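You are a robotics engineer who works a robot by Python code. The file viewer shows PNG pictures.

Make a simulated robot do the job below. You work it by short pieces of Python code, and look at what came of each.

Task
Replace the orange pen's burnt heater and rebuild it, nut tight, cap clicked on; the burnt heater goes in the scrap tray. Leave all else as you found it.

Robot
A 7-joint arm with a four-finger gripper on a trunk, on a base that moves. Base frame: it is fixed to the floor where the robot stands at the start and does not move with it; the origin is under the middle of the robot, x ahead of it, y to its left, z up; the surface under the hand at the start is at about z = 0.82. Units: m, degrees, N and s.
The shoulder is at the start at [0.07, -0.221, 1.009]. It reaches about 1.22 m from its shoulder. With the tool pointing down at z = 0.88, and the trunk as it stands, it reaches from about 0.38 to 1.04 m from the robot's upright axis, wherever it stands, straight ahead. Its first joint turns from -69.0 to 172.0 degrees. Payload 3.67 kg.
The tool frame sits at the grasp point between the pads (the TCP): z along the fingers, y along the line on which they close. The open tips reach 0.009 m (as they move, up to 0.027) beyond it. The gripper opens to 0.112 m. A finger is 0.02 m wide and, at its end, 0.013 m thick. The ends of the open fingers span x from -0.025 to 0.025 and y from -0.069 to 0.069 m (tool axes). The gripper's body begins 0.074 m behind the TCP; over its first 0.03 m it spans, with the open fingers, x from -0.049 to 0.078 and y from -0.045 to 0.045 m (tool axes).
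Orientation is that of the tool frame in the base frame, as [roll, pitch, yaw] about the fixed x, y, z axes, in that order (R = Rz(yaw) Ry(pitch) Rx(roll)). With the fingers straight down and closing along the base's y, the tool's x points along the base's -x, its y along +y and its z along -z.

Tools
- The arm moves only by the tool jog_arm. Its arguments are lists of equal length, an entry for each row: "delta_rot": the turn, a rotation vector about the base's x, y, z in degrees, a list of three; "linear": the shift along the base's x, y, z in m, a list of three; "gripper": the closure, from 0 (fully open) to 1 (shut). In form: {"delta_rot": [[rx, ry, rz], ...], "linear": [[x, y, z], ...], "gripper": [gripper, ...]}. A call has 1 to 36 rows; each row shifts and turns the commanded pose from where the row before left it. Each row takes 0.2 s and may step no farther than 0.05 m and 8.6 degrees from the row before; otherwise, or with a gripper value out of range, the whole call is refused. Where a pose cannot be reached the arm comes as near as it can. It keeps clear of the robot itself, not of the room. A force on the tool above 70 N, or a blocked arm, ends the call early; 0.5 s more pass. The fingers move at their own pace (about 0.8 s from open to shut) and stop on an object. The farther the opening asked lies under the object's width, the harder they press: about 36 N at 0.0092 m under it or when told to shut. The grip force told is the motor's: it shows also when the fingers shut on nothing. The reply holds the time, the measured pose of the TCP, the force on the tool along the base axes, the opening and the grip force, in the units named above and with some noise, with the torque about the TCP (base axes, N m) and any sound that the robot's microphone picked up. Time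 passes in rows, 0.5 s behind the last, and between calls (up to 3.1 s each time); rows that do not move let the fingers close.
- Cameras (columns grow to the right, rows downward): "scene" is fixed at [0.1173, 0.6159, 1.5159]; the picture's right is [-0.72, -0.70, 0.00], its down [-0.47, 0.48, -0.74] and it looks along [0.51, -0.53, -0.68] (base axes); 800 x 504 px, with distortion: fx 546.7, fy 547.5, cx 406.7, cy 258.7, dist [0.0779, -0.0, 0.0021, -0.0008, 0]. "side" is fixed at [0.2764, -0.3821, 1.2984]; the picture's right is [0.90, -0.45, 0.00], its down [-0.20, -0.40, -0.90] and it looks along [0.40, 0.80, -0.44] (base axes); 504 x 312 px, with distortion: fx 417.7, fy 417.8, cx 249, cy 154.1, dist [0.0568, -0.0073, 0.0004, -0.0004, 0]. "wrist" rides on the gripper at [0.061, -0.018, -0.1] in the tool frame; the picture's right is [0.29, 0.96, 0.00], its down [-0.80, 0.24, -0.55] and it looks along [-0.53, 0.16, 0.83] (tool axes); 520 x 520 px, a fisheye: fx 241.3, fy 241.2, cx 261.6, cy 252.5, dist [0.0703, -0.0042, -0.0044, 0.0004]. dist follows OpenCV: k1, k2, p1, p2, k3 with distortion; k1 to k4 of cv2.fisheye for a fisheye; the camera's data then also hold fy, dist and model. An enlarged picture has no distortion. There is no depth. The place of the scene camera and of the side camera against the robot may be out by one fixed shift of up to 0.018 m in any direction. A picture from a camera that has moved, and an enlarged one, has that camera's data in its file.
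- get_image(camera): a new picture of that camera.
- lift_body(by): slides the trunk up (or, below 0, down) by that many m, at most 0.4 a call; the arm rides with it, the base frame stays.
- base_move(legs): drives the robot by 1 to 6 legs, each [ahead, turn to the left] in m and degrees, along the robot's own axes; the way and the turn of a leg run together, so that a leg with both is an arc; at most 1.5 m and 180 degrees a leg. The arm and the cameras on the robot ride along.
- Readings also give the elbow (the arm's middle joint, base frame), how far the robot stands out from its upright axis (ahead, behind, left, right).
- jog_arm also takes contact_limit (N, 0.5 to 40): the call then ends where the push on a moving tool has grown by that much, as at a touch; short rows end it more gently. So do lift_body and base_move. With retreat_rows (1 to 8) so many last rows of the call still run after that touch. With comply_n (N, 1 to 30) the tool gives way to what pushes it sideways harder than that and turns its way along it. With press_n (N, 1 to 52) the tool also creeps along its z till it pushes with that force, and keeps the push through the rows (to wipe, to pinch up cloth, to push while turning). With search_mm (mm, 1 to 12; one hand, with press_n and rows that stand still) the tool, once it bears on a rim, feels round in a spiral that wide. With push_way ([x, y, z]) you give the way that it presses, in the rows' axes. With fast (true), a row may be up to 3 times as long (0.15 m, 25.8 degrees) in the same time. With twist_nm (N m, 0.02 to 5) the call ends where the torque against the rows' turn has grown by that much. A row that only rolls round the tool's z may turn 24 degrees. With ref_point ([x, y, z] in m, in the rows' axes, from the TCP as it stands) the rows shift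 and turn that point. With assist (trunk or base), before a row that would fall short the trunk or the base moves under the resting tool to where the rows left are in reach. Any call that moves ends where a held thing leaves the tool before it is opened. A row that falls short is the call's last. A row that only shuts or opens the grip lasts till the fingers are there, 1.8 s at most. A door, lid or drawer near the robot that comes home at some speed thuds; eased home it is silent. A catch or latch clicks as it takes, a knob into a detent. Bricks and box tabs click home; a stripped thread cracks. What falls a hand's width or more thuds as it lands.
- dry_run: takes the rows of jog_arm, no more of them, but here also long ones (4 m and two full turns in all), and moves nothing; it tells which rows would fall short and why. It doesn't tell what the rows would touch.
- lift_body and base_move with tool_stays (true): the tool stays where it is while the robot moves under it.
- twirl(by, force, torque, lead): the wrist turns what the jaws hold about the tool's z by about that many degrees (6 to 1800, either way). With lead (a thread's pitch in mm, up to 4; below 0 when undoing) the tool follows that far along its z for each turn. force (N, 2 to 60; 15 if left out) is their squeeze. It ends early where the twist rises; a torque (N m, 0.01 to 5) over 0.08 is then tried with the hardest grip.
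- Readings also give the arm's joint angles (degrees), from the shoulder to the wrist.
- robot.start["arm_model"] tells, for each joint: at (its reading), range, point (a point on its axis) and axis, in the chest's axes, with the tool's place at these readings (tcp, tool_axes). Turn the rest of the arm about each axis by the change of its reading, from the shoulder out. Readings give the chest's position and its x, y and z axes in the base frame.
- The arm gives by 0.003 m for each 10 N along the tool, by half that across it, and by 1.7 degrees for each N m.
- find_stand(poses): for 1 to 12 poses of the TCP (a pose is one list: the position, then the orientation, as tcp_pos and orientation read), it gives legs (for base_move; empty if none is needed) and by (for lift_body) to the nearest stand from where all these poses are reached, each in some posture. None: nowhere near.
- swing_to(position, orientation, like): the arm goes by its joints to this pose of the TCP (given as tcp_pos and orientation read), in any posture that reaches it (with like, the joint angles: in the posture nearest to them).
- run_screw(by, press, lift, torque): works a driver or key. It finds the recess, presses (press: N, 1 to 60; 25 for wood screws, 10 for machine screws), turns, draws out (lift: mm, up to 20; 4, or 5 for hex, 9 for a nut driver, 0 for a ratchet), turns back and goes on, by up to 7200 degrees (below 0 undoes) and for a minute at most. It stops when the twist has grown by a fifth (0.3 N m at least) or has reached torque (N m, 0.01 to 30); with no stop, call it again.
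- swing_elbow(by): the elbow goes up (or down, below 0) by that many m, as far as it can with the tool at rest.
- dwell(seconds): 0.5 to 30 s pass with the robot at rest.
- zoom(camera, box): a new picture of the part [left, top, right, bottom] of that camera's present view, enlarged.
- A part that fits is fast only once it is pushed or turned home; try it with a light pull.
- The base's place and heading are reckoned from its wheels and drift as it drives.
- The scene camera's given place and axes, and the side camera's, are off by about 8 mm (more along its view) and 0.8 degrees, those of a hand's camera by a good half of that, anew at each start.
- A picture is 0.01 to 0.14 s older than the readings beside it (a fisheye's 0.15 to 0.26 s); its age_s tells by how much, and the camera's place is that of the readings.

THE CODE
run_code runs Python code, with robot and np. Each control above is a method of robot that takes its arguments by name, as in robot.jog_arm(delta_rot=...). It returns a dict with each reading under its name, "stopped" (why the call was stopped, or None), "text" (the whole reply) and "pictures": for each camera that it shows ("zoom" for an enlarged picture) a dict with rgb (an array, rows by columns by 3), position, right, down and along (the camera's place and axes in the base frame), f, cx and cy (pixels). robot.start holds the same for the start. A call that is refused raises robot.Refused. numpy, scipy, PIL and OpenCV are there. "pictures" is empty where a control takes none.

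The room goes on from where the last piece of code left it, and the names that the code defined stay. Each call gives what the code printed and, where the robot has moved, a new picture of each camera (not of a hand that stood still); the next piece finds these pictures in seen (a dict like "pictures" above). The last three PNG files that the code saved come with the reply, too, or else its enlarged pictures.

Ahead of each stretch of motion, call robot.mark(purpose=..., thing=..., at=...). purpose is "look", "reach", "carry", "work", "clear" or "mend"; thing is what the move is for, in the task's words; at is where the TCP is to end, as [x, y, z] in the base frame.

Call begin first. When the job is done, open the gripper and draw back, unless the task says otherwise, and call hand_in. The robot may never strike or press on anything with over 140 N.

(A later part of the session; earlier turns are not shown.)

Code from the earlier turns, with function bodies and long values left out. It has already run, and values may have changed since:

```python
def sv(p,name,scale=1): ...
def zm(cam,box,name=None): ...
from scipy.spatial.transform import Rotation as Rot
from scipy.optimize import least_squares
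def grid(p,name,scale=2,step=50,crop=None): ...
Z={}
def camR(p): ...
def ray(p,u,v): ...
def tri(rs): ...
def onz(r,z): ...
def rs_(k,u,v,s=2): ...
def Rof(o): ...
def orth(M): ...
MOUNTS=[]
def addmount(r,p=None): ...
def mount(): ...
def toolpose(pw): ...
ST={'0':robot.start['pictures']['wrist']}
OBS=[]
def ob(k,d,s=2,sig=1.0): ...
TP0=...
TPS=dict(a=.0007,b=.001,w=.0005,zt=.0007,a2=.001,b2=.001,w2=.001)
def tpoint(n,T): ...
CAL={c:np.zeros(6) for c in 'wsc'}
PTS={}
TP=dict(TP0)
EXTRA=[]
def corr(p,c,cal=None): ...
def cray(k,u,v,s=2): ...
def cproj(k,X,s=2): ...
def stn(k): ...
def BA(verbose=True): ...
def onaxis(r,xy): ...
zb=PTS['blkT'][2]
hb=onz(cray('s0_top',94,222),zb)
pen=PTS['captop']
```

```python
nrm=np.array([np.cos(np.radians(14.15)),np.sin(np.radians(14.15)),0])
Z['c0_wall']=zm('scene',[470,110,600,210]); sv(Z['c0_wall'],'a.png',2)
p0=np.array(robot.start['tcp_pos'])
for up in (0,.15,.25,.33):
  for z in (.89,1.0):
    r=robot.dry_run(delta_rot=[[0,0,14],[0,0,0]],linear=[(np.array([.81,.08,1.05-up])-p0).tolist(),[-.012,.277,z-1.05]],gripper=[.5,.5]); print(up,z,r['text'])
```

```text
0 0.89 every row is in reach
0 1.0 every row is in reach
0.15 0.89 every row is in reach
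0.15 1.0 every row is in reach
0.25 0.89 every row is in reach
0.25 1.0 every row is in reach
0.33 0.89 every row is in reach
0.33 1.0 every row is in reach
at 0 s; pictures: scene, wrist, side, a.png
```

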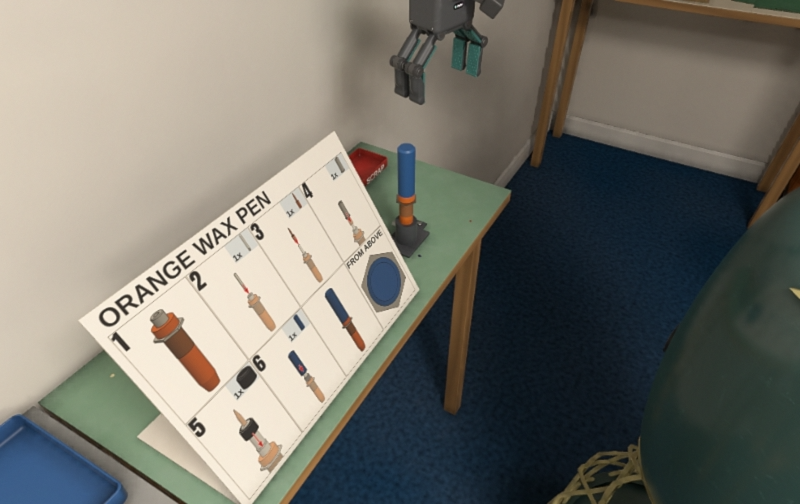

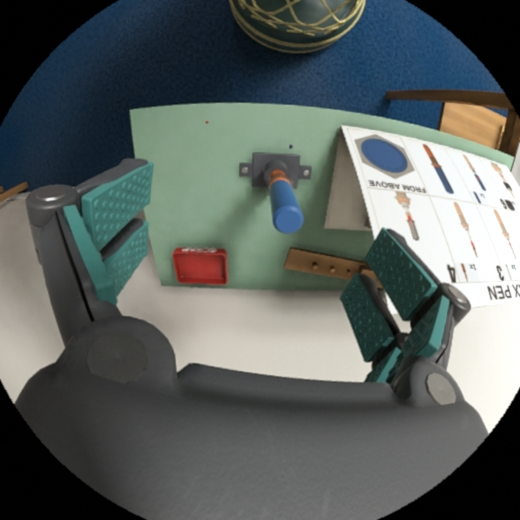

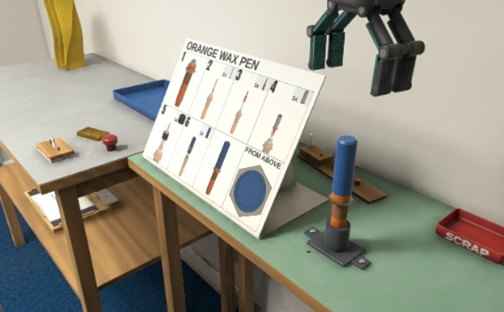

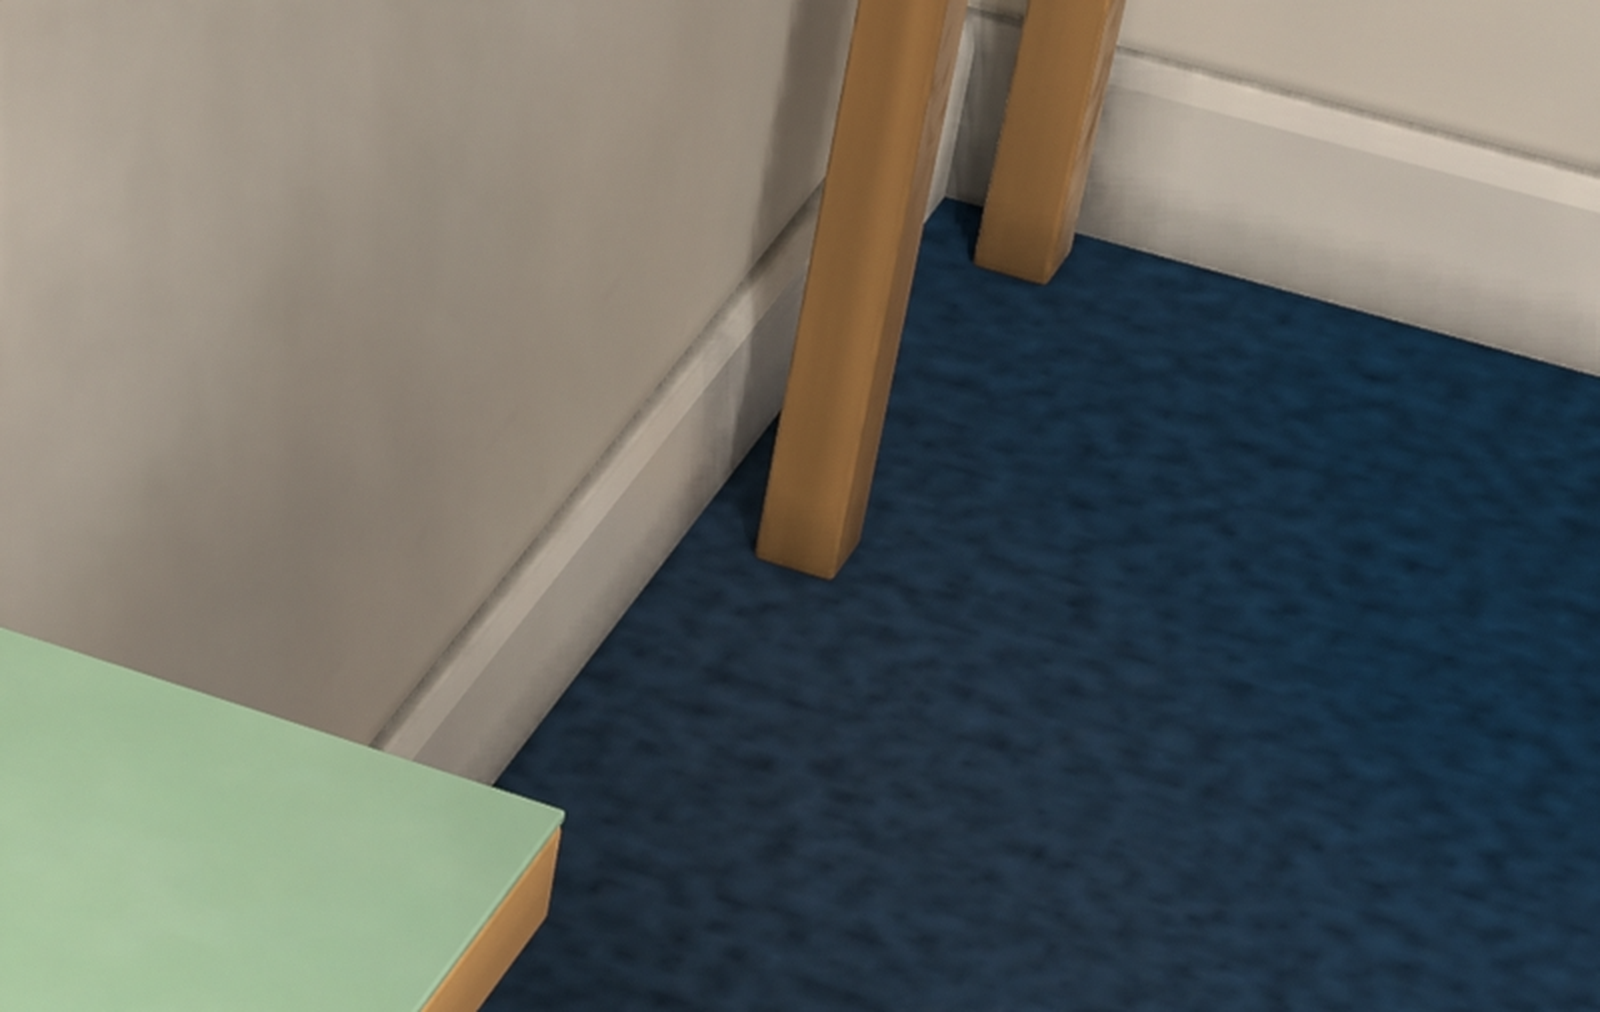

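```python
a=onz(cray('c0_wall',495,785),0); b=onz(cray('c0_wall',945,197),0); print(a@nrm,b@nrm)
h=onaxis(cray('c0_wall',968,38),b)[2]; print('skirt h',h, onz(cray('c0_wall',414,759),h)@nrm,onz(cray('c0_wall',377,748),h)@nrm)
print('table edge',PTS['tabFR']@nrm,'sheet',PTS['shTR']@nrm,PTS['shTL']@nrm,'heater',hb@nrm,'peg3',PTS['peg3']@nrm,'tray',np.array([.8906,-.0195,0])@nrm)
for up in (0,.1,.2,.25,.3):
  for tcp in ([.798,.357,.89],[.803,.278,.86]):
    S=np.array([.07,-.221,1.008+up]); W=np.array(tcp)+[0,0,.2215]; d=np.linalg.norm(W-S); e=(W-S)/d
    a_=(.5214**2-.4814**2+d*d)/(2*d); hh=np.sqrt(.5214**2-a_**2); n_=np.array([0,0,1])-e[2]*e; n_/=np.linalg.norm(n_); E=S+a_*e+hh*n_
    s=PTS['shTL']-PTS['shTR']; c=np.cross(E-W,s); c/=np.linalg.norm(c)*np.sign(c[2]); print(up,tcp,round(d,3),E,'axis clearance',round((W-PTS['shTR'])@c,3))
```

```text
0.9285342183007177 0.9311971012195515
skirt h 0.09087784718198177 0.9263344994789141 0.9432974969869675
table edge 0.9271855704694321 sheet 0.7241282747376455 0.7242699706278256 heater 0.8761969310413426 peg3 0.8617376604432068 tray 0.8588113563484746
0 [0.798, 0.357, 0.89] 0.935 [0.435  0.0688 1.2417] axis clearance 0.065
0 [0.803, 0.278, 0.86] 0.89 [0.4393 0.0304 1.2768] axis clearance 0.049
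0.1 [0.798, 0.357, 0.89] 0.93 [0.4503 0.081  1.2978] axis clearance 0.081
0.1 [0.803, 0.278, 0.86] 0.887 [0.4609 0.0451 1.3275] axis clearance 0.062
0.2 [0.798, 0.357, 0.89] 0.935 [0.4654 0.0929 1.3382] axis clearance 0.092
0.2 [0.803, 0.278, 0.86] 0.896 [0.4811 0.0589 1.3646] axis clearance 0.072
0.25 [0.798, 0.357, 0.89] 0.941 [0.4716 0.0978 1.3524] axis clearance 0.095
0.25 [0.803, 0.278, 0.86] 0.904 [0.4895 0.0645 1.3779] axis clearance 0.075
0.3 [0.798, 0.357, 0.89] 0.95 [0.4761 0.1015 1.3622] axis clearance 0.098
0.3 [0.803, 0.278, 0.86] 0.915 [0.4959 0.069  1.3877] axis clearance 0.078
at 0 s; pictures: none, as the robot has not moved
```

```python
LAST={'r':robot.start}; G={'g':0.0}
def gw(w): return float(np.clip(1-w/0.112,0,1))
def note(r,full=False):
    LAST['r']=r
    if 'wrist' in r.get('pictures',{}): addmount(r)
    if full: print(r['text'])
    else:
        skip=('trunk travel','robot x','stands out','chest','elbow','joint angles')
        print(' | '.join(l for l in r['text'].split('\n') if not l.startswith(skip)))
    return r
def here():
    return toolpose(robot.get_image(camera='wrist')['pictures']['wrist'])
def plan(pts,v=0.035,rad=0.03,nmin=2):
    pts=[np.array(p,float) for p in pts]; P=[pts[0]]
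    for a,b,c in zip(pts,pts[1:],pts[2:]):
        r1=min(rad,np.linalg.norm(b-a)/2); r2=min(rad,np.linalg.norm(c-b)/2)
        s=b+(a-b)/np.linalg.norm(a-b)*r1; e=b+(c-b)/np.linalg.norm(c-b)*r2
        P+=[(1-t)**2*s+2*t*(1-t)*b+t*t*e for t in np.linspace(0,1,12)]
    P=np.array(P+[pts[-1]]); S=np.r_[0,np.cumsum(np.linalg.norm(np.diff(P,axis=0),axis=1))]
    n=int(min(36,max(nmin,np.ceil(S[-1]/v)+2)))
    w=np.minimum(1,np.minimum(np.arange(n)+1,n-np.arange(n))/3.0); s=np.r_[0,np.cumsum(w)]/w.sum()*S[-1]
    return np.diff(np.stack([np.interp(s,S,P[:,i]) for i in range(3)],1),axis=0)
def go(*pts,w=None,v=0.035,rad=0.03,rot=(0,0,0),nmin=2,start=None,gspan=(0,1),**kw):
    d=plan([here()[0] if start is None else start,*pts],v,rad,nmin); n=len(d)
    g1=G['g'] if w is None else gw(w)
    gs=np.interp((np.arange(n)+1)/n,gspan,[G['g'],g1]); G['g']=g1
    fr=np.linalg.norm(d,axis=1); fr=fr/fr.sum()
    return note(robot.jog_arm(delta_rot=np.outer(fr,rot).tolist(),linear=d.tolist(),gripper=gs.tolist(),**kw))
def rows(d,rot=None,**kw):
    d=np.array(d,float).reshape(-1,3)
    return note(robot.jog_arm(delta_rot=(np.zeros_like(d) if rot is None else np.array(rot,float)).tolist(),linear=d.tolist(),gripper=[G['g']]*len(d),**kw))
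def grip(w,n=1,**kw):
    G['g']=gw(w); return rows([[0,0,0]]*n,**kw)
robot.mark(purpose='reach',thing="orange pen's cap",at=[.665,.0664,1.065])
r=note(robot.lift_body(by=0.28,tool_stays=True),True)
print(here())
r=go([.665,.0664,1.065],w=.06); print(r['text']); print(here())
```

```text
time_s: 4.6
tcp_pos: [0.6356, 0.0305, 1.1369]
orientation: [-180.0, 0.0, -180.0]
wrist_force: [0.3, 0.4, -0.3]
ft_torque: [0.0, 0.01, -0.01]
gripper_width: 0.1119
finger_force: 0.1
joint angles: [150.9, -10.4, 22.1, 111.7, -3.4, -37.7, 26.9]
elbow: [0.3458, -0.1144, 1.7207]
trunk travel left (down, up): [-0.737, 0.103]
robot x, y, heading: [0.001, 0.0032, 0.2]
stands out: [0.705, 0.28, 0.3, 0.3]
chest position: [0.0011, 0.0001, 1.2873]
chest axes: [[1.0, 0.0, -0.0003], [0.0, 1.0, 0.0], [0.0003, 0.0, 1.0]]
(array([0.6361, 0.0306, 1.1365]), array([[-1.    ,  0.    , -0.0002],
       [ 0.    ,  1.    ,  0.0015],
       [ 0.0002,  0.0015, -1.    ]]))
time_s: 6.2 | tcp_pos: [0.6645, 0.0677, 1.0655] | orientation: [179.7, 0.0, -179.9] | wrist_force: [-0.3, -0.2, 0.3] | ft_torque: [0.01, 0.04, 0.0] | gripper_width: 0.06 | finger_force: 0.0 | joints allow a turn about the tool's z of: [0.0, -250.0]
time_s: 6.2
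tcp_pos: [0.6645, 0.0677, 1.0655]
orientation: [179.7, 0.0, -179.9]
wrist_force: [-0.3, -0.2, 0.3]
ft_torque: [0.01, 0.04, 0.0]
gripper_width: 0.06
finger_force: 0.0
joint angles: [142.3, -14.4, 22.0, 106.1, -4.3, -34.0, 29.5]
elbow: [0.4012, -0.0774, 1.6652]
joints allow a turn about the tool's z of: [0.0, -250.0]
trunk travel left (down, up): [-0.737, 0.103]
robot x, y, heading: [0.001, 0.0032, 0.2]
stands out: [0.734, 0.28, 0.3, 0.303]
chest position: [0.0006, -0.0002, 1.2878]
chest axes: [[1.0, 0.0, 0.0001], [0.0, 1.0, 0.0003], [-0.0001, -0.0003, 1.0]]
(array([0.6624, 0.0684, 1.0657]), array([[-1.    ,  0.0013,  0.0026],
       [ 0.0013,  1.    ,  0.0041],
       [-0.0026,  0.0041, -1.    ]]))
at 6 s; pictures: scene, wrist, side
```

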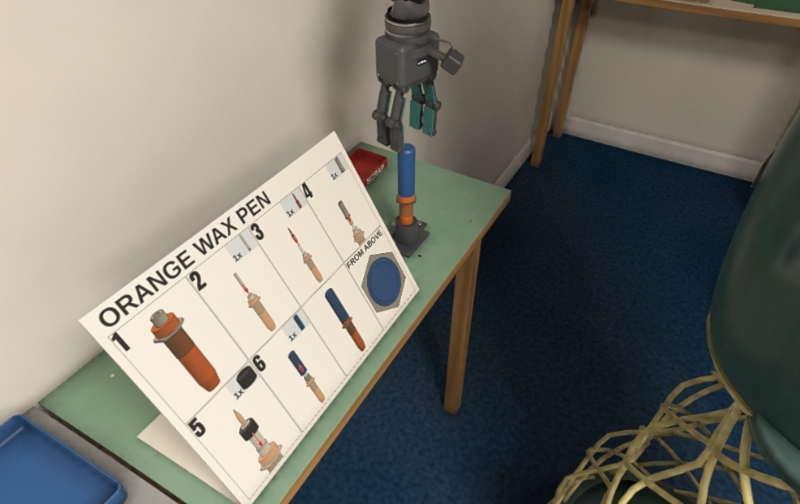

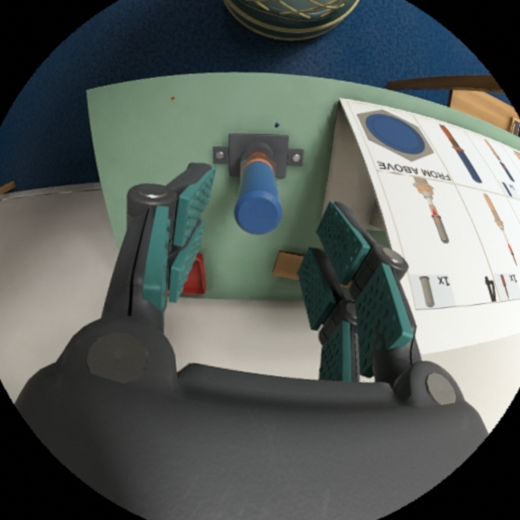

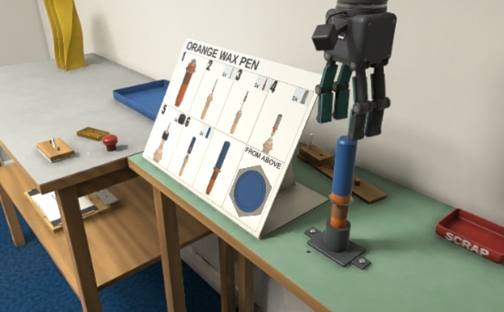

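```python
print(MOUNTS)
print(here(), toolpose(seen['wrist']))
for i in range(4):
    r=robot.dwell(seconds=0.5); print(r['time_s'],r['tcp_pos'],r['orientation'],r['chest position'],r['robot x, y, heading'],here()[0],here()[1][:,2])
```

```text
[(array([ 0.0603, -0.0178, -0.0999]), array([[ 0.2888, -0.7978, -0.5292],
       [ 0.9574,  0.2402,  0.1603],
       [-0.0008, -0.5529,  0.8332]]))]
(array([0.6624, 0.0684, 1.0657]), array([[-1.    ,  0.0013,  0.0026],
       [ 0.0013,  1.    ,  0.0041],
       [-0.0026,  0.0041, -1.    ]])) (array([0.6624, 0.0684, 1.0657]), array([[-1.    ,  0.0013,  0.0026],
       [ 0.0013,  1.    ,  0.0041],
       [-0.0026,  0.0041, -1.    ]]))
6.7 [0.6645, 0.0677, 1.0653] [179.7, 0.0, -179.9] [0.0008, -0.0001, 1.2878] [0.001, 0.0032, 0.2] [0.6625 0.0684 1.0655] [ 0.0025  0.0041 -1.    ]
7.2 [0.6646, 0.0677, 1.0653] [179.7, 0.0, -179.9] [0.0009, -0.0001, 1.2878] [0.001, 0.0032, 0.2] [0.6626 0.0684 1.0655] [ 0.0024  0.0041 -1.    ]
7.7 [0.6646, 0.0677, 1.0653] [179.7, 0.0, -179.9] [0.0009, 0.0, 1.2878] [0.001, 0.0032, 0.2] [0.6626 0.0684 1.0655] [ 0.0024  0.0041 -1.    ]
8.2 [0.6646, 0.0677, 1.0653] [179.7, 0.0, -179.9] [0.0009, 0.0, 1.2878] [0.001, 0.0032, 0.2] [0.6626 0.0685 1.0655] [ 0.0023  0.004  -1.    ]
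at 8 s; pictures: scene, wrist, side
```

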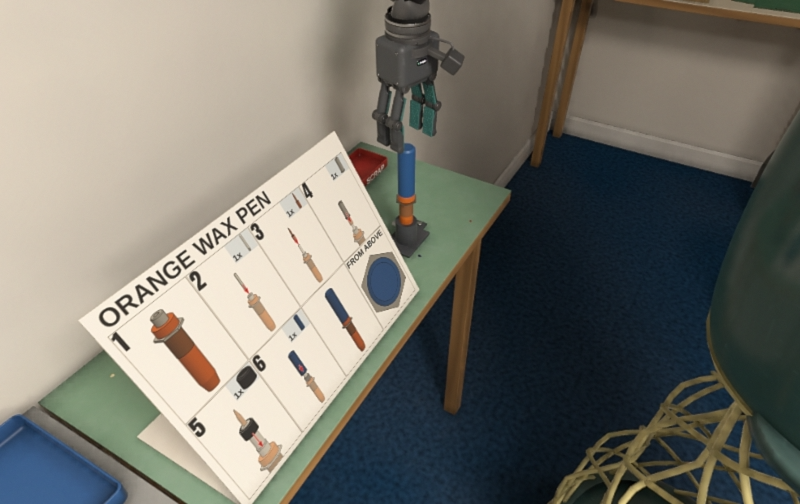

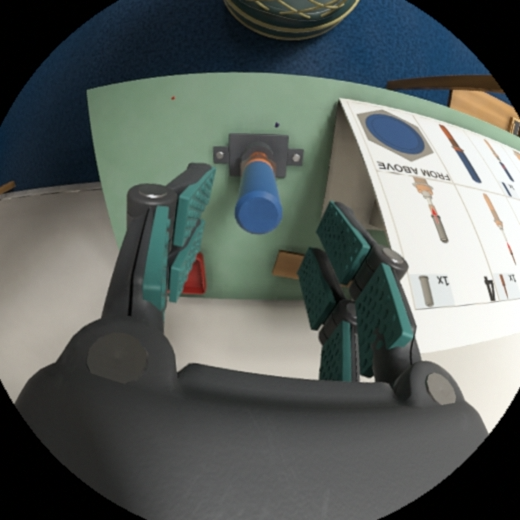

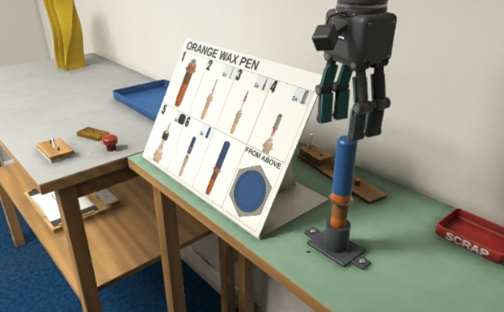

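```python
ST['1']=robot.get_image(camera='wrist')['pictures']['wrist']; RD={'0':robot.start,'1':r}
Z['w1_pen']=zm('wrist',[200,118,320,238]); Z['s1_hand']=zm('side',[290,20,420,160]); Z['c1_hand']=zm('scene',[350,50,470,160]); Z['w1_tab']=zm('wrist',[80,70,360,310])
sv(Z['w1_pen'],'a.png',2); sv(Z['s1_hand'],'b.png',3); sv(Z['c1_hand'],'c.png',2)
t,Rt=toolpose(ST['1'])
for k,s in (('s1_hand',3),('c1_hand',2)):
    print(k,[cproj(k,t+Rt@tpoint(n,TP),s).round(1) for n in ('T:bp,+','T:bp,-')],cproj(k,PTS['captop'],s))
print({n:cproj('w1_pen',PTS[n]).round(1) for n in ('captop','boltR','boltL','purple','hexF','hexFR','hexFL')})
```

```text
s1_hand [array([559.6, 246.4]), array([734.4, 311. ])] [708.8669 795.3115]
c1_hand [array([765.5, 367.5]), array([1013.5,  253. ])] [766.1493 889.3834]
{'captop': array([492.3, 875.6]), 'boltR': array([187.6, 366.1]), 'boltL': array([809.4, 389.8]), 'purple': array([655.1,  89.1]), 'hexF': array([501.7, 353.8]), 'hexFR': array([356.8, 433.4]), 'hexFL': array([643.1, 451.5])}
at 8 s; pictures: a.png, b.png, c.png
```

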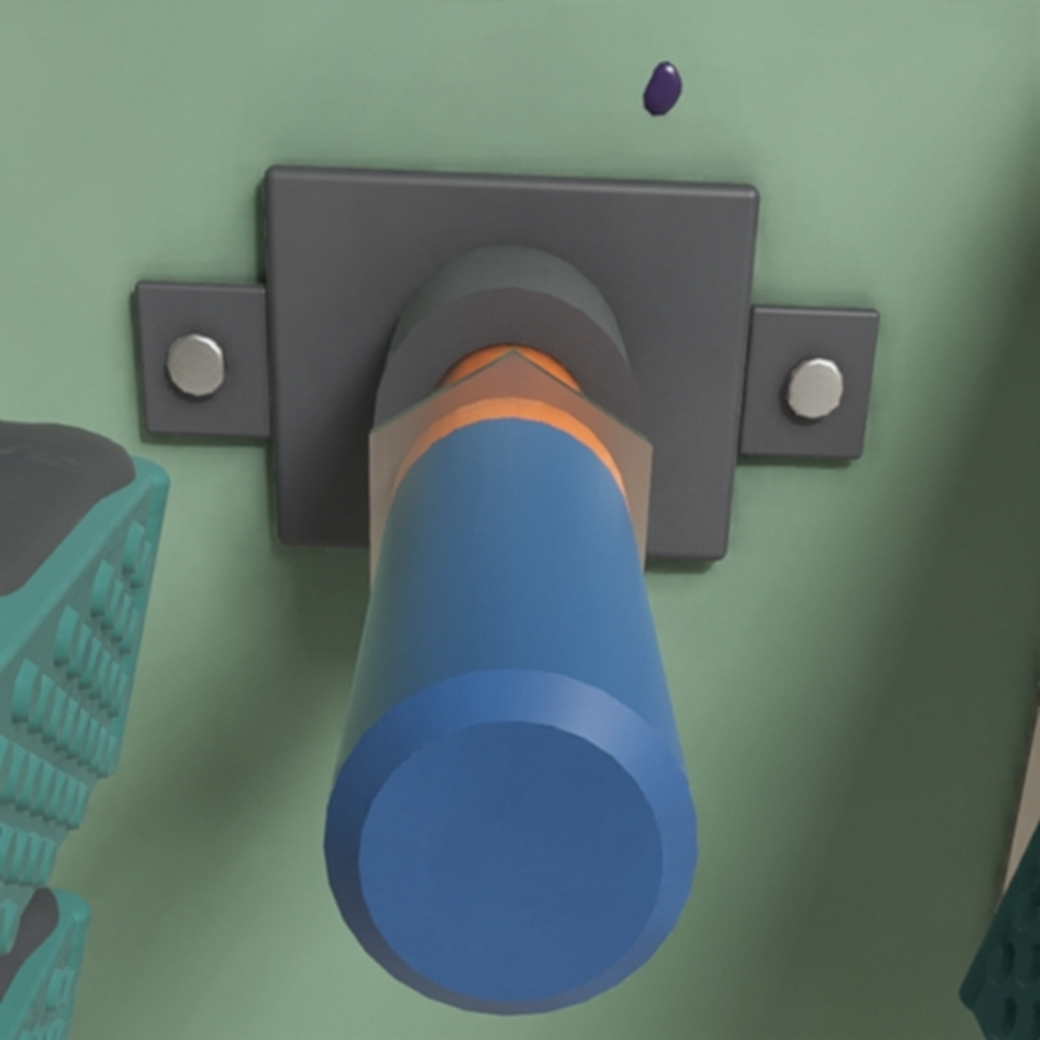

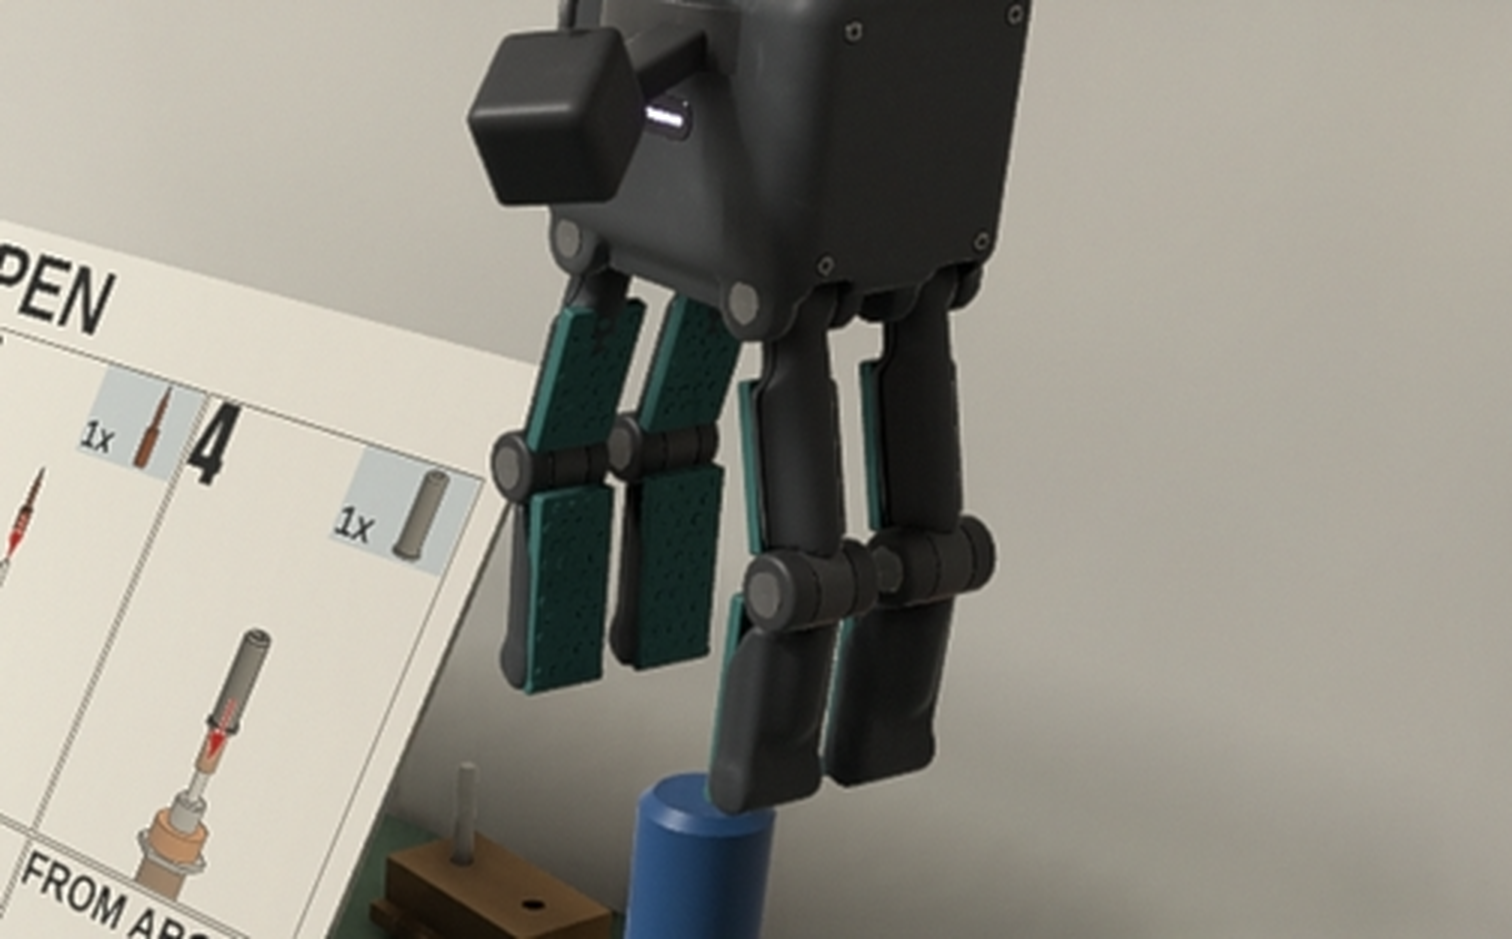

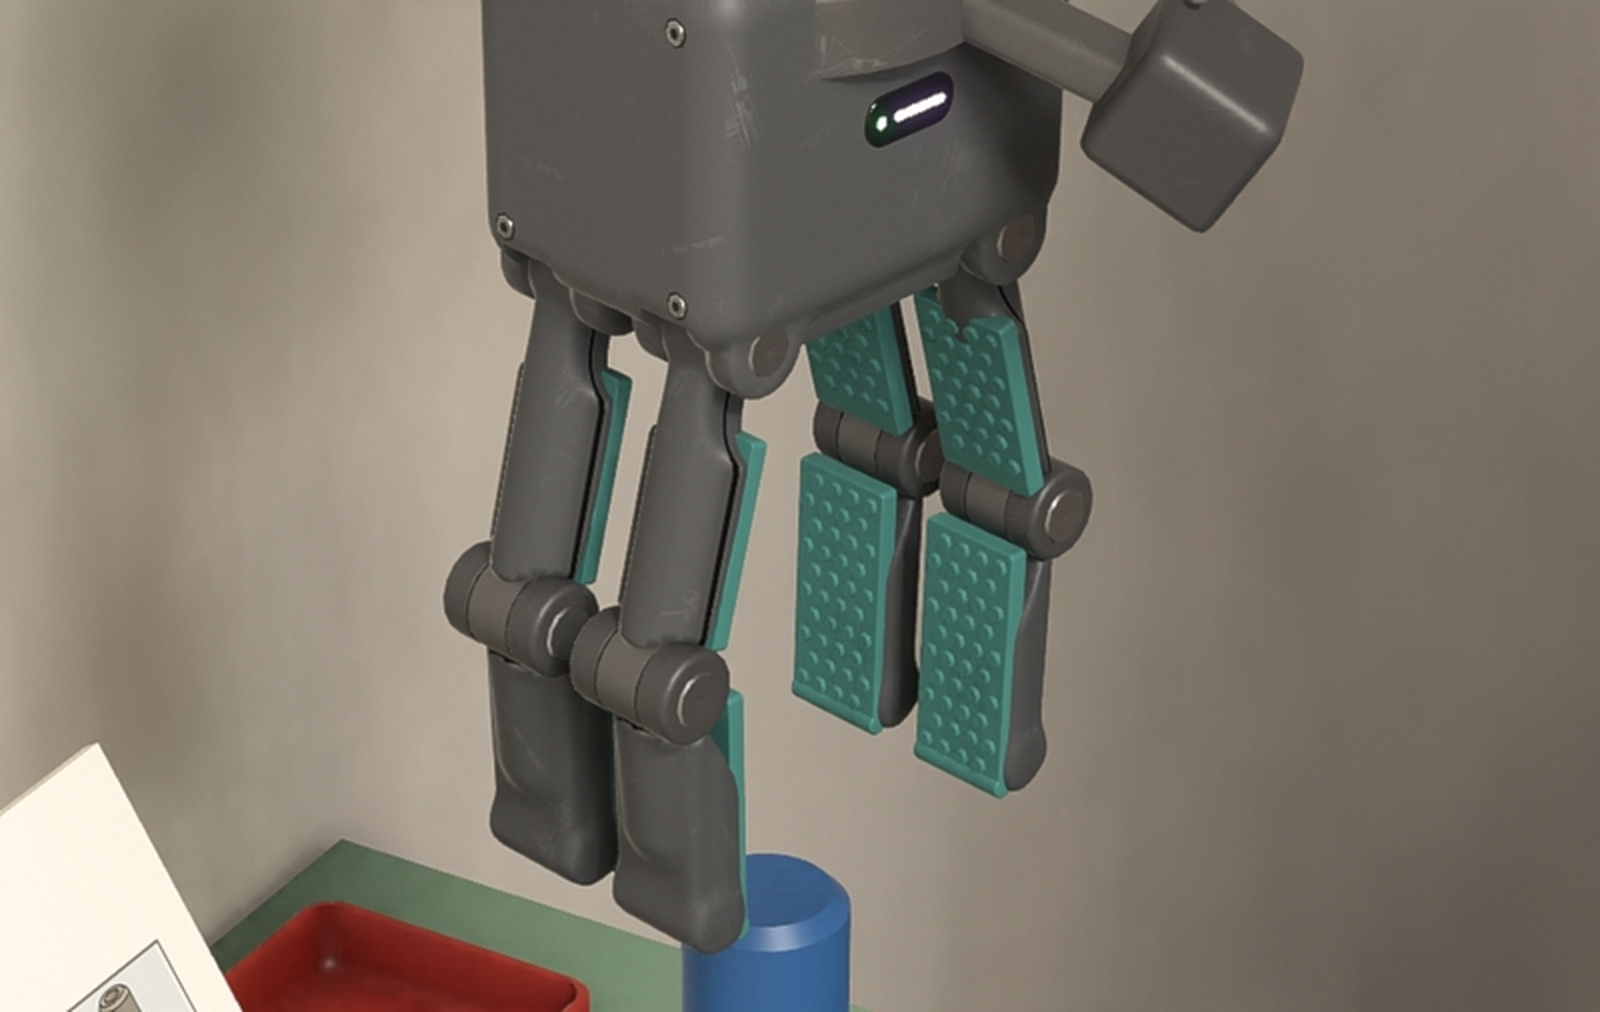

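```python
def here():
    r=LAST['r']; return np.array(r['tcp_pos'],float),Rof(r['orientation'])
LAST['r']=RD['1']
def addmount(r,p=None): pass
MT,MR=MOUNTS[0]
TP0.update(xs=.02,ys=.037,zs=-.088,zs2=-.14,zl=.0088); 
for k in TP0: TP.setdefault(k,TP0[k])
SC={}; SSIG={'0':(.003,.002)}
def tpoint(n,T,w=.1119):
    f=n[2:].split(',');s=1 if f[-1]=='+' else -1
    dy=-(.1119-w)/2; L2=(T['yk']-T['yb'])**2+(T['zk']-T['zb'])**2; dz=T['zb']+np.sqrt(L2-(T['yk']+dy-T['yb'])**2)-T['zk']
    if f[0] in('lip','top'):
        sx=-1 if f[1][0]=='-' else 1
        return np.array([sx*T[f[1][-1]],s*(T['w']+dy),T['zt']+dz]) if f[0]=='lip' else np.array([sx*T[f[1][-1]+'2'],s*(T['w2']+dy),T['zp']+dz])
    if f[0]=='kn': return np.array([T['xk'],s*(T['yk']+dy),T['zk']+dz])
    if f[0] in('sc','sc2'): return np.array([T['xs']*(-1 if f[1][0]=='-' else 1),s*T['ys'],T['zs' if f[0]=='sc' else 'zs2']])
    return np.array([T['xb'],s*T['yb'],T['zb']])
def spose(s,sc=None):
    x=(sc or SC).get(s,np.zeros(6)); r=RD[s]
    return np.array(r['tcp_pos'])+x[3:],Rot.from_rotvec(x[:3]).as_matrix()@Rof(r['orientation'])
def cpose(k,cal=None,sc=None):
    x=(cal or CAL)[k[0]]
    if k[0]=='w': t,Rt=spose(stn(k),sc); o,R=t+Rt@MT,Rt@MR
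    else: o,R=np.array(Z[k]['position']),orth(camR(Z[k]))
    return o+R@x[3:],R@Rot.from_rotvec(x[:3]).as_matrix()
def cray(k,u,v,s=2):
    p=Z[k]; o,R=cpose(k); d=R@np.array([(u/s-0.5-p['cx'])/p['f'],(v/s-0.5-p['cy'])/p['f'],1]); return o,d/np.linalg.norm(d)
def cproj(k,X,s=2):
    p=Z[k]; o,R=cpose(k); q=(np.asarray(X)-o)@R
    return (np.stack([p['f']*q[...,0]/q[...,2]+p['cx'],p['f']*q[...,1]/q[...,2]+p['cy']],-1)+0.5)*s
def BA(verbose=True,show=None):
    names=sorted({o[1] for o in OBS if not o[1].startswith('T:')})
    names=[n for n in names if len({(o[0][0],stn(o[0]) if o[0][0]=='w' else '') for o in OBS if o[1]==n})>1]
    for n in names:
        if n not in PTS: PTS[n]=tri([cray(o[0],o[2]+.5,o[3]+.5,1) for o in OBS if o[1]==n])[0]
    obs=[o for o in OBS if o[1] in names or o[1].startswith('T:')]
    ss=sorted({stn(o[0]) for o in obs}); tk=list(TP0); i1=18+len(tk); i2=i1+6*len(ss)
    def unpack(x): return {c:x[6*i:6*i+6] for i,c in enumerate('wsc')},dict(zip(tk,x[18:i1])),dict(zip(ss,x[i1:i2].reshape(-1,6))),dict(zip(names,x[i2:].reshape(-1,3)))
    def res(x):
        cal,T,sc,P=unpack(x); out=[]; cache={}; tps={s:spose(s,sc) for s in ss}
        for k,n,u,v,sg in obs:
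            p=Z[k]; kk=k[0]+(stn(k) if k[0]=='w' else '')
            if kk not in cache: cache[kk]=cpose(k,cal,sc)
            o,R=cache[kk]
            if n.startswith('T:'): t,Rt=tps[stn(k)]; X=t+Rt@tpoint(n,T,RD[stn(k)]['gripper_width'])
            else: X=P[n]
            q=R.T@(X-o); out+=[(p['f']*q[0]/q[2]+p['cx']-u)/sg,(p['f']*q[1]/q[2]+p['cy']-v)/sg]
        for c,(sr,st) in dict(w=(.02,.01),s=(.03,.03),c=(.03,.03)).items(): out+=list(cal[c][:3]/sr)+list(cal[c][3:]/st)
        for s in ss: a,b=SSIG.get(s,(.002,.0005)); out+=list(sc[s][:3]/a)+list(sc[s][3:]/b)
        for k in tk: out.append((T[k]-TP0[k])/TPS.get(k,.02))
        for f in EXTRA: out+=list(f(P))
        return np.array(out)
    x0=np.concatenate([CAL['w'],CAL['s'],CAL['c'],[TP[k] for k in tk]]+[SC.get(s,np.zeros(6)) for s in ss]+[PTS[n] for n in names])
    s=least_squares(res,x0,loss='soft_l1',f_scale=1.5,x_scale=0.001,max_nfev=25)
    cal,T,sc,P=unpack(s.x); CAL.update(cal);TP.update(T);PTS.update(P);SC.update(sc)
    sd=np.sqrt(np.diag(np.linalg.inv(s.jac.T@s.jac))); cs,Ts,scs,Ps=unpack(sd)
    r=res(s.x)
    if verbose:
        for c in 'wsc': print(c,np.degrees(cal[c][:3]).round(2),(cal[c][3:]*1000).round(1),'sd',np.degrees(cs[c][:3]).round(2),(cs[c][3:]*1000).round(1))
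        print({k:round(float(v)*1000,1) for k,v in T.items()})
        for q in ss: print('st',q,RD[q]['tcp_pos'],np.degrees(sc[q][:3]).round(2),(sc[q][3:]*1000).round(2))
        for n in (show or names): print(n,P[n],(Ps[n]*1000).round(1))
        print('rms',np.sqrt(np.mean(r[:2*len(obs)]**2)),[(o[0],o[1],r[2*i:2*i+2].round(1).tolist()) for i,o in enumerate(obs) if np.abs(r[2*i:2*i+2]).max()>2])
ob('c0_hand',{'T:sc,-a,+':(483,189),'T:sc,a,+':(676,260)},sig=.6)
ob('s0_hand',{'T:sc,a,-':(809,23),'T:sc,-a,-':(1059,5)},s=3,sig=.6)
ob('c1_hand',{'T:sc,-a,+':(504,226),'T:sc,a,+':(677,305),'T:sc2,a,+':(675,33),'T:bp,+':(767,352),'T:bp,-':(1015,238),'T:kn,+':(699,698),'T:kn,-':(1067,512)},sig=.6)
ob('c1_hand',{'T:lip,a,-':(999,793),'T:lip,b,-':(917,750),'T:lip,-b,-':(874,730),'T:lip,-a,-':(794,689),'T:top,a,-':(1014,552),'T:top,b,-':(930,518),'T:top,-b,-':(884,492),'T:top,-a,-':(803,458)})
ob('s1_hand',{'T:sc,a,-':(825,265),'T:sc,-a,-':(981,241),'T:sc2,a,-':(853,31),'T:sc2,-a,-':(1015,13),'T:bp,+':(568,238),'T:bp,-':(742,303),'T:kn,+':(508,467),'T:kn,-':(764,594)},s=3,sig=.6)
ob('s1_hand',{'T:lip,a,+':(529,692),'T:lip,b,+':(600,678),'T:lip,-b,+':(638,668),'T:lip,-a,+':(708,655)},s=3)
ob('w1_pen',{'captop':(511,859),'boltR':(196,365),'boltL':(816,388),'purple':(662,89),'hexF':(513,352),'hexFR':(370,434),'hexFL':(652,446)})
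ob('w1_pen',{'T:lip,a,-':(163,474),'T:lip,-b,-':(84,908)},sig=3)
BA()
sv(Z['w1_tab'],'a.png',2)
print({n:cproj('w1_tab',PTS[n]).round(1) for n in ('red','tabNR','sheetB','rackNR','rackFR')})
```

```text
w [0.54 0.33 0.52] [-1.2 -1.   7.2] sd [0.11 0.08 0.06] [0.2 0.5 0.8]
s [-0.58 -0.17  0.45] [ 4.3  7.7 15. ] sd [0.12 0.14 0.11] [1.8 1.6 3.2]
c [-0.95 -0.18 -0.43] [-4.9  7.5  4.8] sd [0.11 0.13 0.12] [2.2 2.  4.6]
{'a': 25.0, 'b': 5.2, 'w': 57.1, 'zt': 8.9, 'a2': 24.8, 'b2': 5.5, 'w2': 58.5, 'zp': -35.6, 'xk': 26.5, 'yk': 69.4, 'zk': -40.0, 'xb': 26.3, 'yb': 28.2, 'zb': -77.5, 'xs': 19.1, 'ys': 40.9, 'zs': -87.0, 'zs2': -129.0, 'zl': 8.8}
st 0 [0.6345, 0.0299, 1.1382] [-0.03  0.04  0.09] [ 0.86 -0.21 -0.43]
st 1 [0.6646, 0.0677, 1.0653] [-0.06  0.   -0.04] [-0.05  0.01  0.03]
blkB [0.8015 0.3098 0.8234] [1.6 1.9 2. ]
blkT [0.8002 0.308  0.8417] [1.7 2.1 2.2]
boltL [0.6535 0.1178 0.824 ] [0.7 0.7 1.6]
boltR [0.6795 0.0165 0.824 ] [0.7 0.7 1.6]
captop [0.6663 0.0668 1.0224] [0.6 0.5 0.9]
foot [0.7459 0.1938 0.8176] [1.2 1.3 2. ]
hexBR [0.68   0.0526 0.9197] [0.7 0.6 1.3]
hexF [0.647  0.062  0.9185] [0.6 0.6 1.3]
hexFL [0.6527 0.0816 0.918 ] [0.6 0.6 1.3]
hexFR [0.6608 0.0476 0.9186] [0.7 0.6 1.3]
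peg1 [0.8272 0.2068 0.8352] [1.7 1.5 2.2]
peg3 [0.8217 0.2872 0.8355] [1.8 2.  2.2]
purple [0.6193 0.0792 0.8176] [0.8 0.7 1.6]
rackFR [0.855  0.1484 0.8232] [1.7 1.1 2. ]
rackNR [0.8054 0.1448 0.8233] [1.4 1.1 1.9]
red [ 0.6178 -0.0645  0.8176] [1.  1.2 1.6]
shTL [0.6001 0.5911 1.0834] [1.9 2.8 1.8]
shTR [0.7035 0.1826 1.0838] [1.3 1.3 1.3]
sheetB [0.5576 0.1447 0.8219] [1.1 1.1 1.8]
tabFR [ 0.9909 -0.1083  0.817 ] [2.4 1.6 1.9]
tabNR [ 0.6217 -0.2024  0.8171] [1.1 1.8 1.8]
rms 0.5061801593583378 [('c1_hand', 'T:top,a,-', [-0.2, 2.1])]
{'red': array([436.4, 303.7]), 'tabNR': array([ 73. , 189.8]), 'sheetB': array([950.3, 309.5]), 'rackNR': array([760.8, 783.5]), 'rackFR': array([741.7, 845. ])}
at 8 s; pictures: a.png
```

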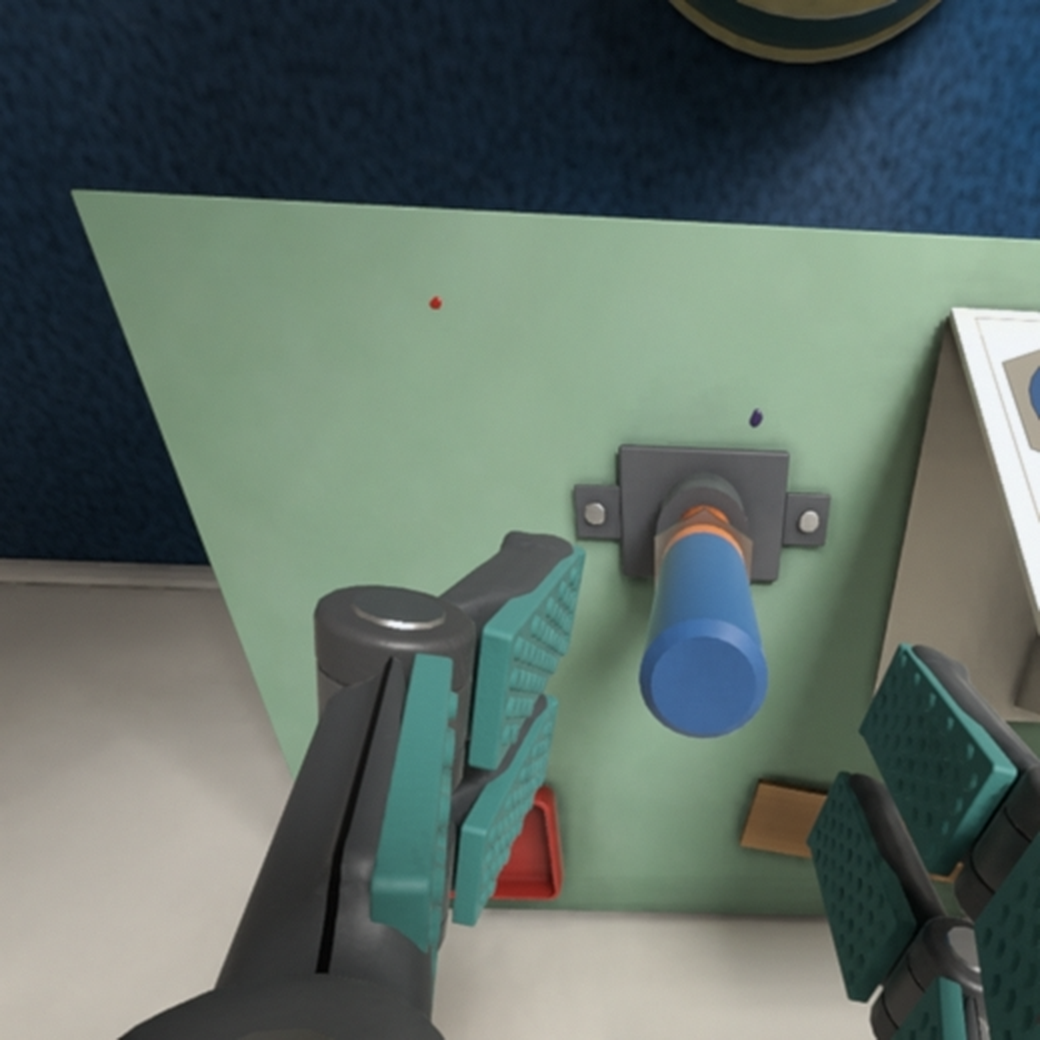

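```python
ob('w1_tab',{'red':(435.5,303),'tabNR':(72,190),'sheetB':(951,309),'rackNR':(760,783),'rackFR':(741,845)})
TP0.update(w=.057,w2=.058); TPS.update(w=.001,w2=.002)
BA(show=['captop','purple','peg1'])
PEN=PTS['captop'].copy()
RT=Rof([180,0,180])
def rerr(Rt=None): return Rot.from_matrix((RT if Rt is None else Rt)@here()[1].T).as_rotvec(degrees=True)
robot.mark(purpose='reach',thing="orange pen's cap",at=[PEN[0],PEN[1],1.010])
r=go([PEN[0],PEN[1],1.010],w=.040,v=.02,rot=rerr())
def station(s):
    RD[s]=LAST['r']
station('2')
Z['s2_hand']=zm('side',[290,60,420,200]); Z['c2_hand']=zm('scene',[350,85,470,195])
sv(Z['s2_hand'],'b.png',3); sv(Z['c2_hand'],'c.png',2)
def pred(k,s,names):
    t,Rt=spose(stn(k)); print(k,{n:cproj(k,t+Rt@tpoint(n,TP,RD[stn(k)]['gripper_width']) if n[:2]=='T:' else PTS[n],s).round(1).tolist() for n in names})
SN=['T:sc,a,-','T:sc,-a,-','T:bp,+','T:bp,-','T:kn,+','T:kn,-']; CN=['T:sc,-a,+','T:sc,a,+','T:bp,+','T:bp,-','T:kn,+','T:kn,-']
pred('s2_hand',3,SN); pred('c2_hand',2,CN)
```

```text
w [0.55 0.34 0.52] [-1.2 -1.   6.6] sd [0.11 0.08 0.06] [0.2 0.5 0.8]
s [-0.57 -0.16  0.46] [ 3.5  7.9 12.1] sd [0.12 0.13 0.11] [1.8 1.6 3.1]
c [-0.94 -0.16 -0.42] [-5.1  8.5  0.7] sd [0.1  0.13 0.11] [2.1 2.  4.5]
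{'a': 25.1, 'b': 5.2, 'w': 57.4, 'zt': 8.9, 'a2': 24.9, 'b2': 5.5, 'w2': 58.8, 'zp': -35.8, 'xk': 26.7, 'yk': 69.7, 'zk': -40.3, 'xb': 26.5, 'yb': 28.3, 'zb': -78.0, 'xs': 19.2, 'ys': 41.0, 'zs': -87.5, 'zs2': -129.7, 'zl': 8.8}
st 0 [0.6345, 0.0299, 1.1382] [-0.03  0.04  0.07] [ 0.71 -0.39 -0.07]
st 1 [0.6646, 0.0677, 1.0653] [-0.06  0.   -0.03] [-0.04  0.02  0.01]
captop [0.6662 0.0668 1.0223] [0.6 0.5 0.9]
purple [0.619  0.0792 0.8166] [0.8 0.7 1.6]
peg1 [0.8278 0.2073 0.8343] [1.7 1.5 2.1]
rms 0.4939598397519763 []
time_s: 9.7 | tcp_pos: [0.6671, 0.0665, 1.0131] | orientation: [-179.7, -0.3, -179.9] | wrist_force: [-0.4, -0.7, -0.2] | ft_torque: [-0.02, 0.04, 0.02] | gripper_width: 0.0395 | finger_force: 0.1 | joints allow a turn about the tool's z of: [0.0, -250.0]
s2_hand {'T:sc,a,-': [807.1, 259.3], 'T:sc,-a,-': [956.8, 230.3], 'T:bp,+': [562.8, 213.5], 'T:bp,-': [731.1, 291.7], 'T:kn,+': [530.2, 443.4], 'T:kn,-': [718.9, 553.8]}
c2_hand {'T:sc,-a,+': [505.0, 205.8], 'T:sc,a,+': [668.3, 286.9], 'T:bp,+': [756.1, 327.3], 'T:bp,-': [992.3, 205.7], 'T:kn,+': [737.5, 633.0], 'T:kn,-': [1004.5, 484.1]}
at 10 s; pictures: scene, wrist, side, b.png, c.png
```

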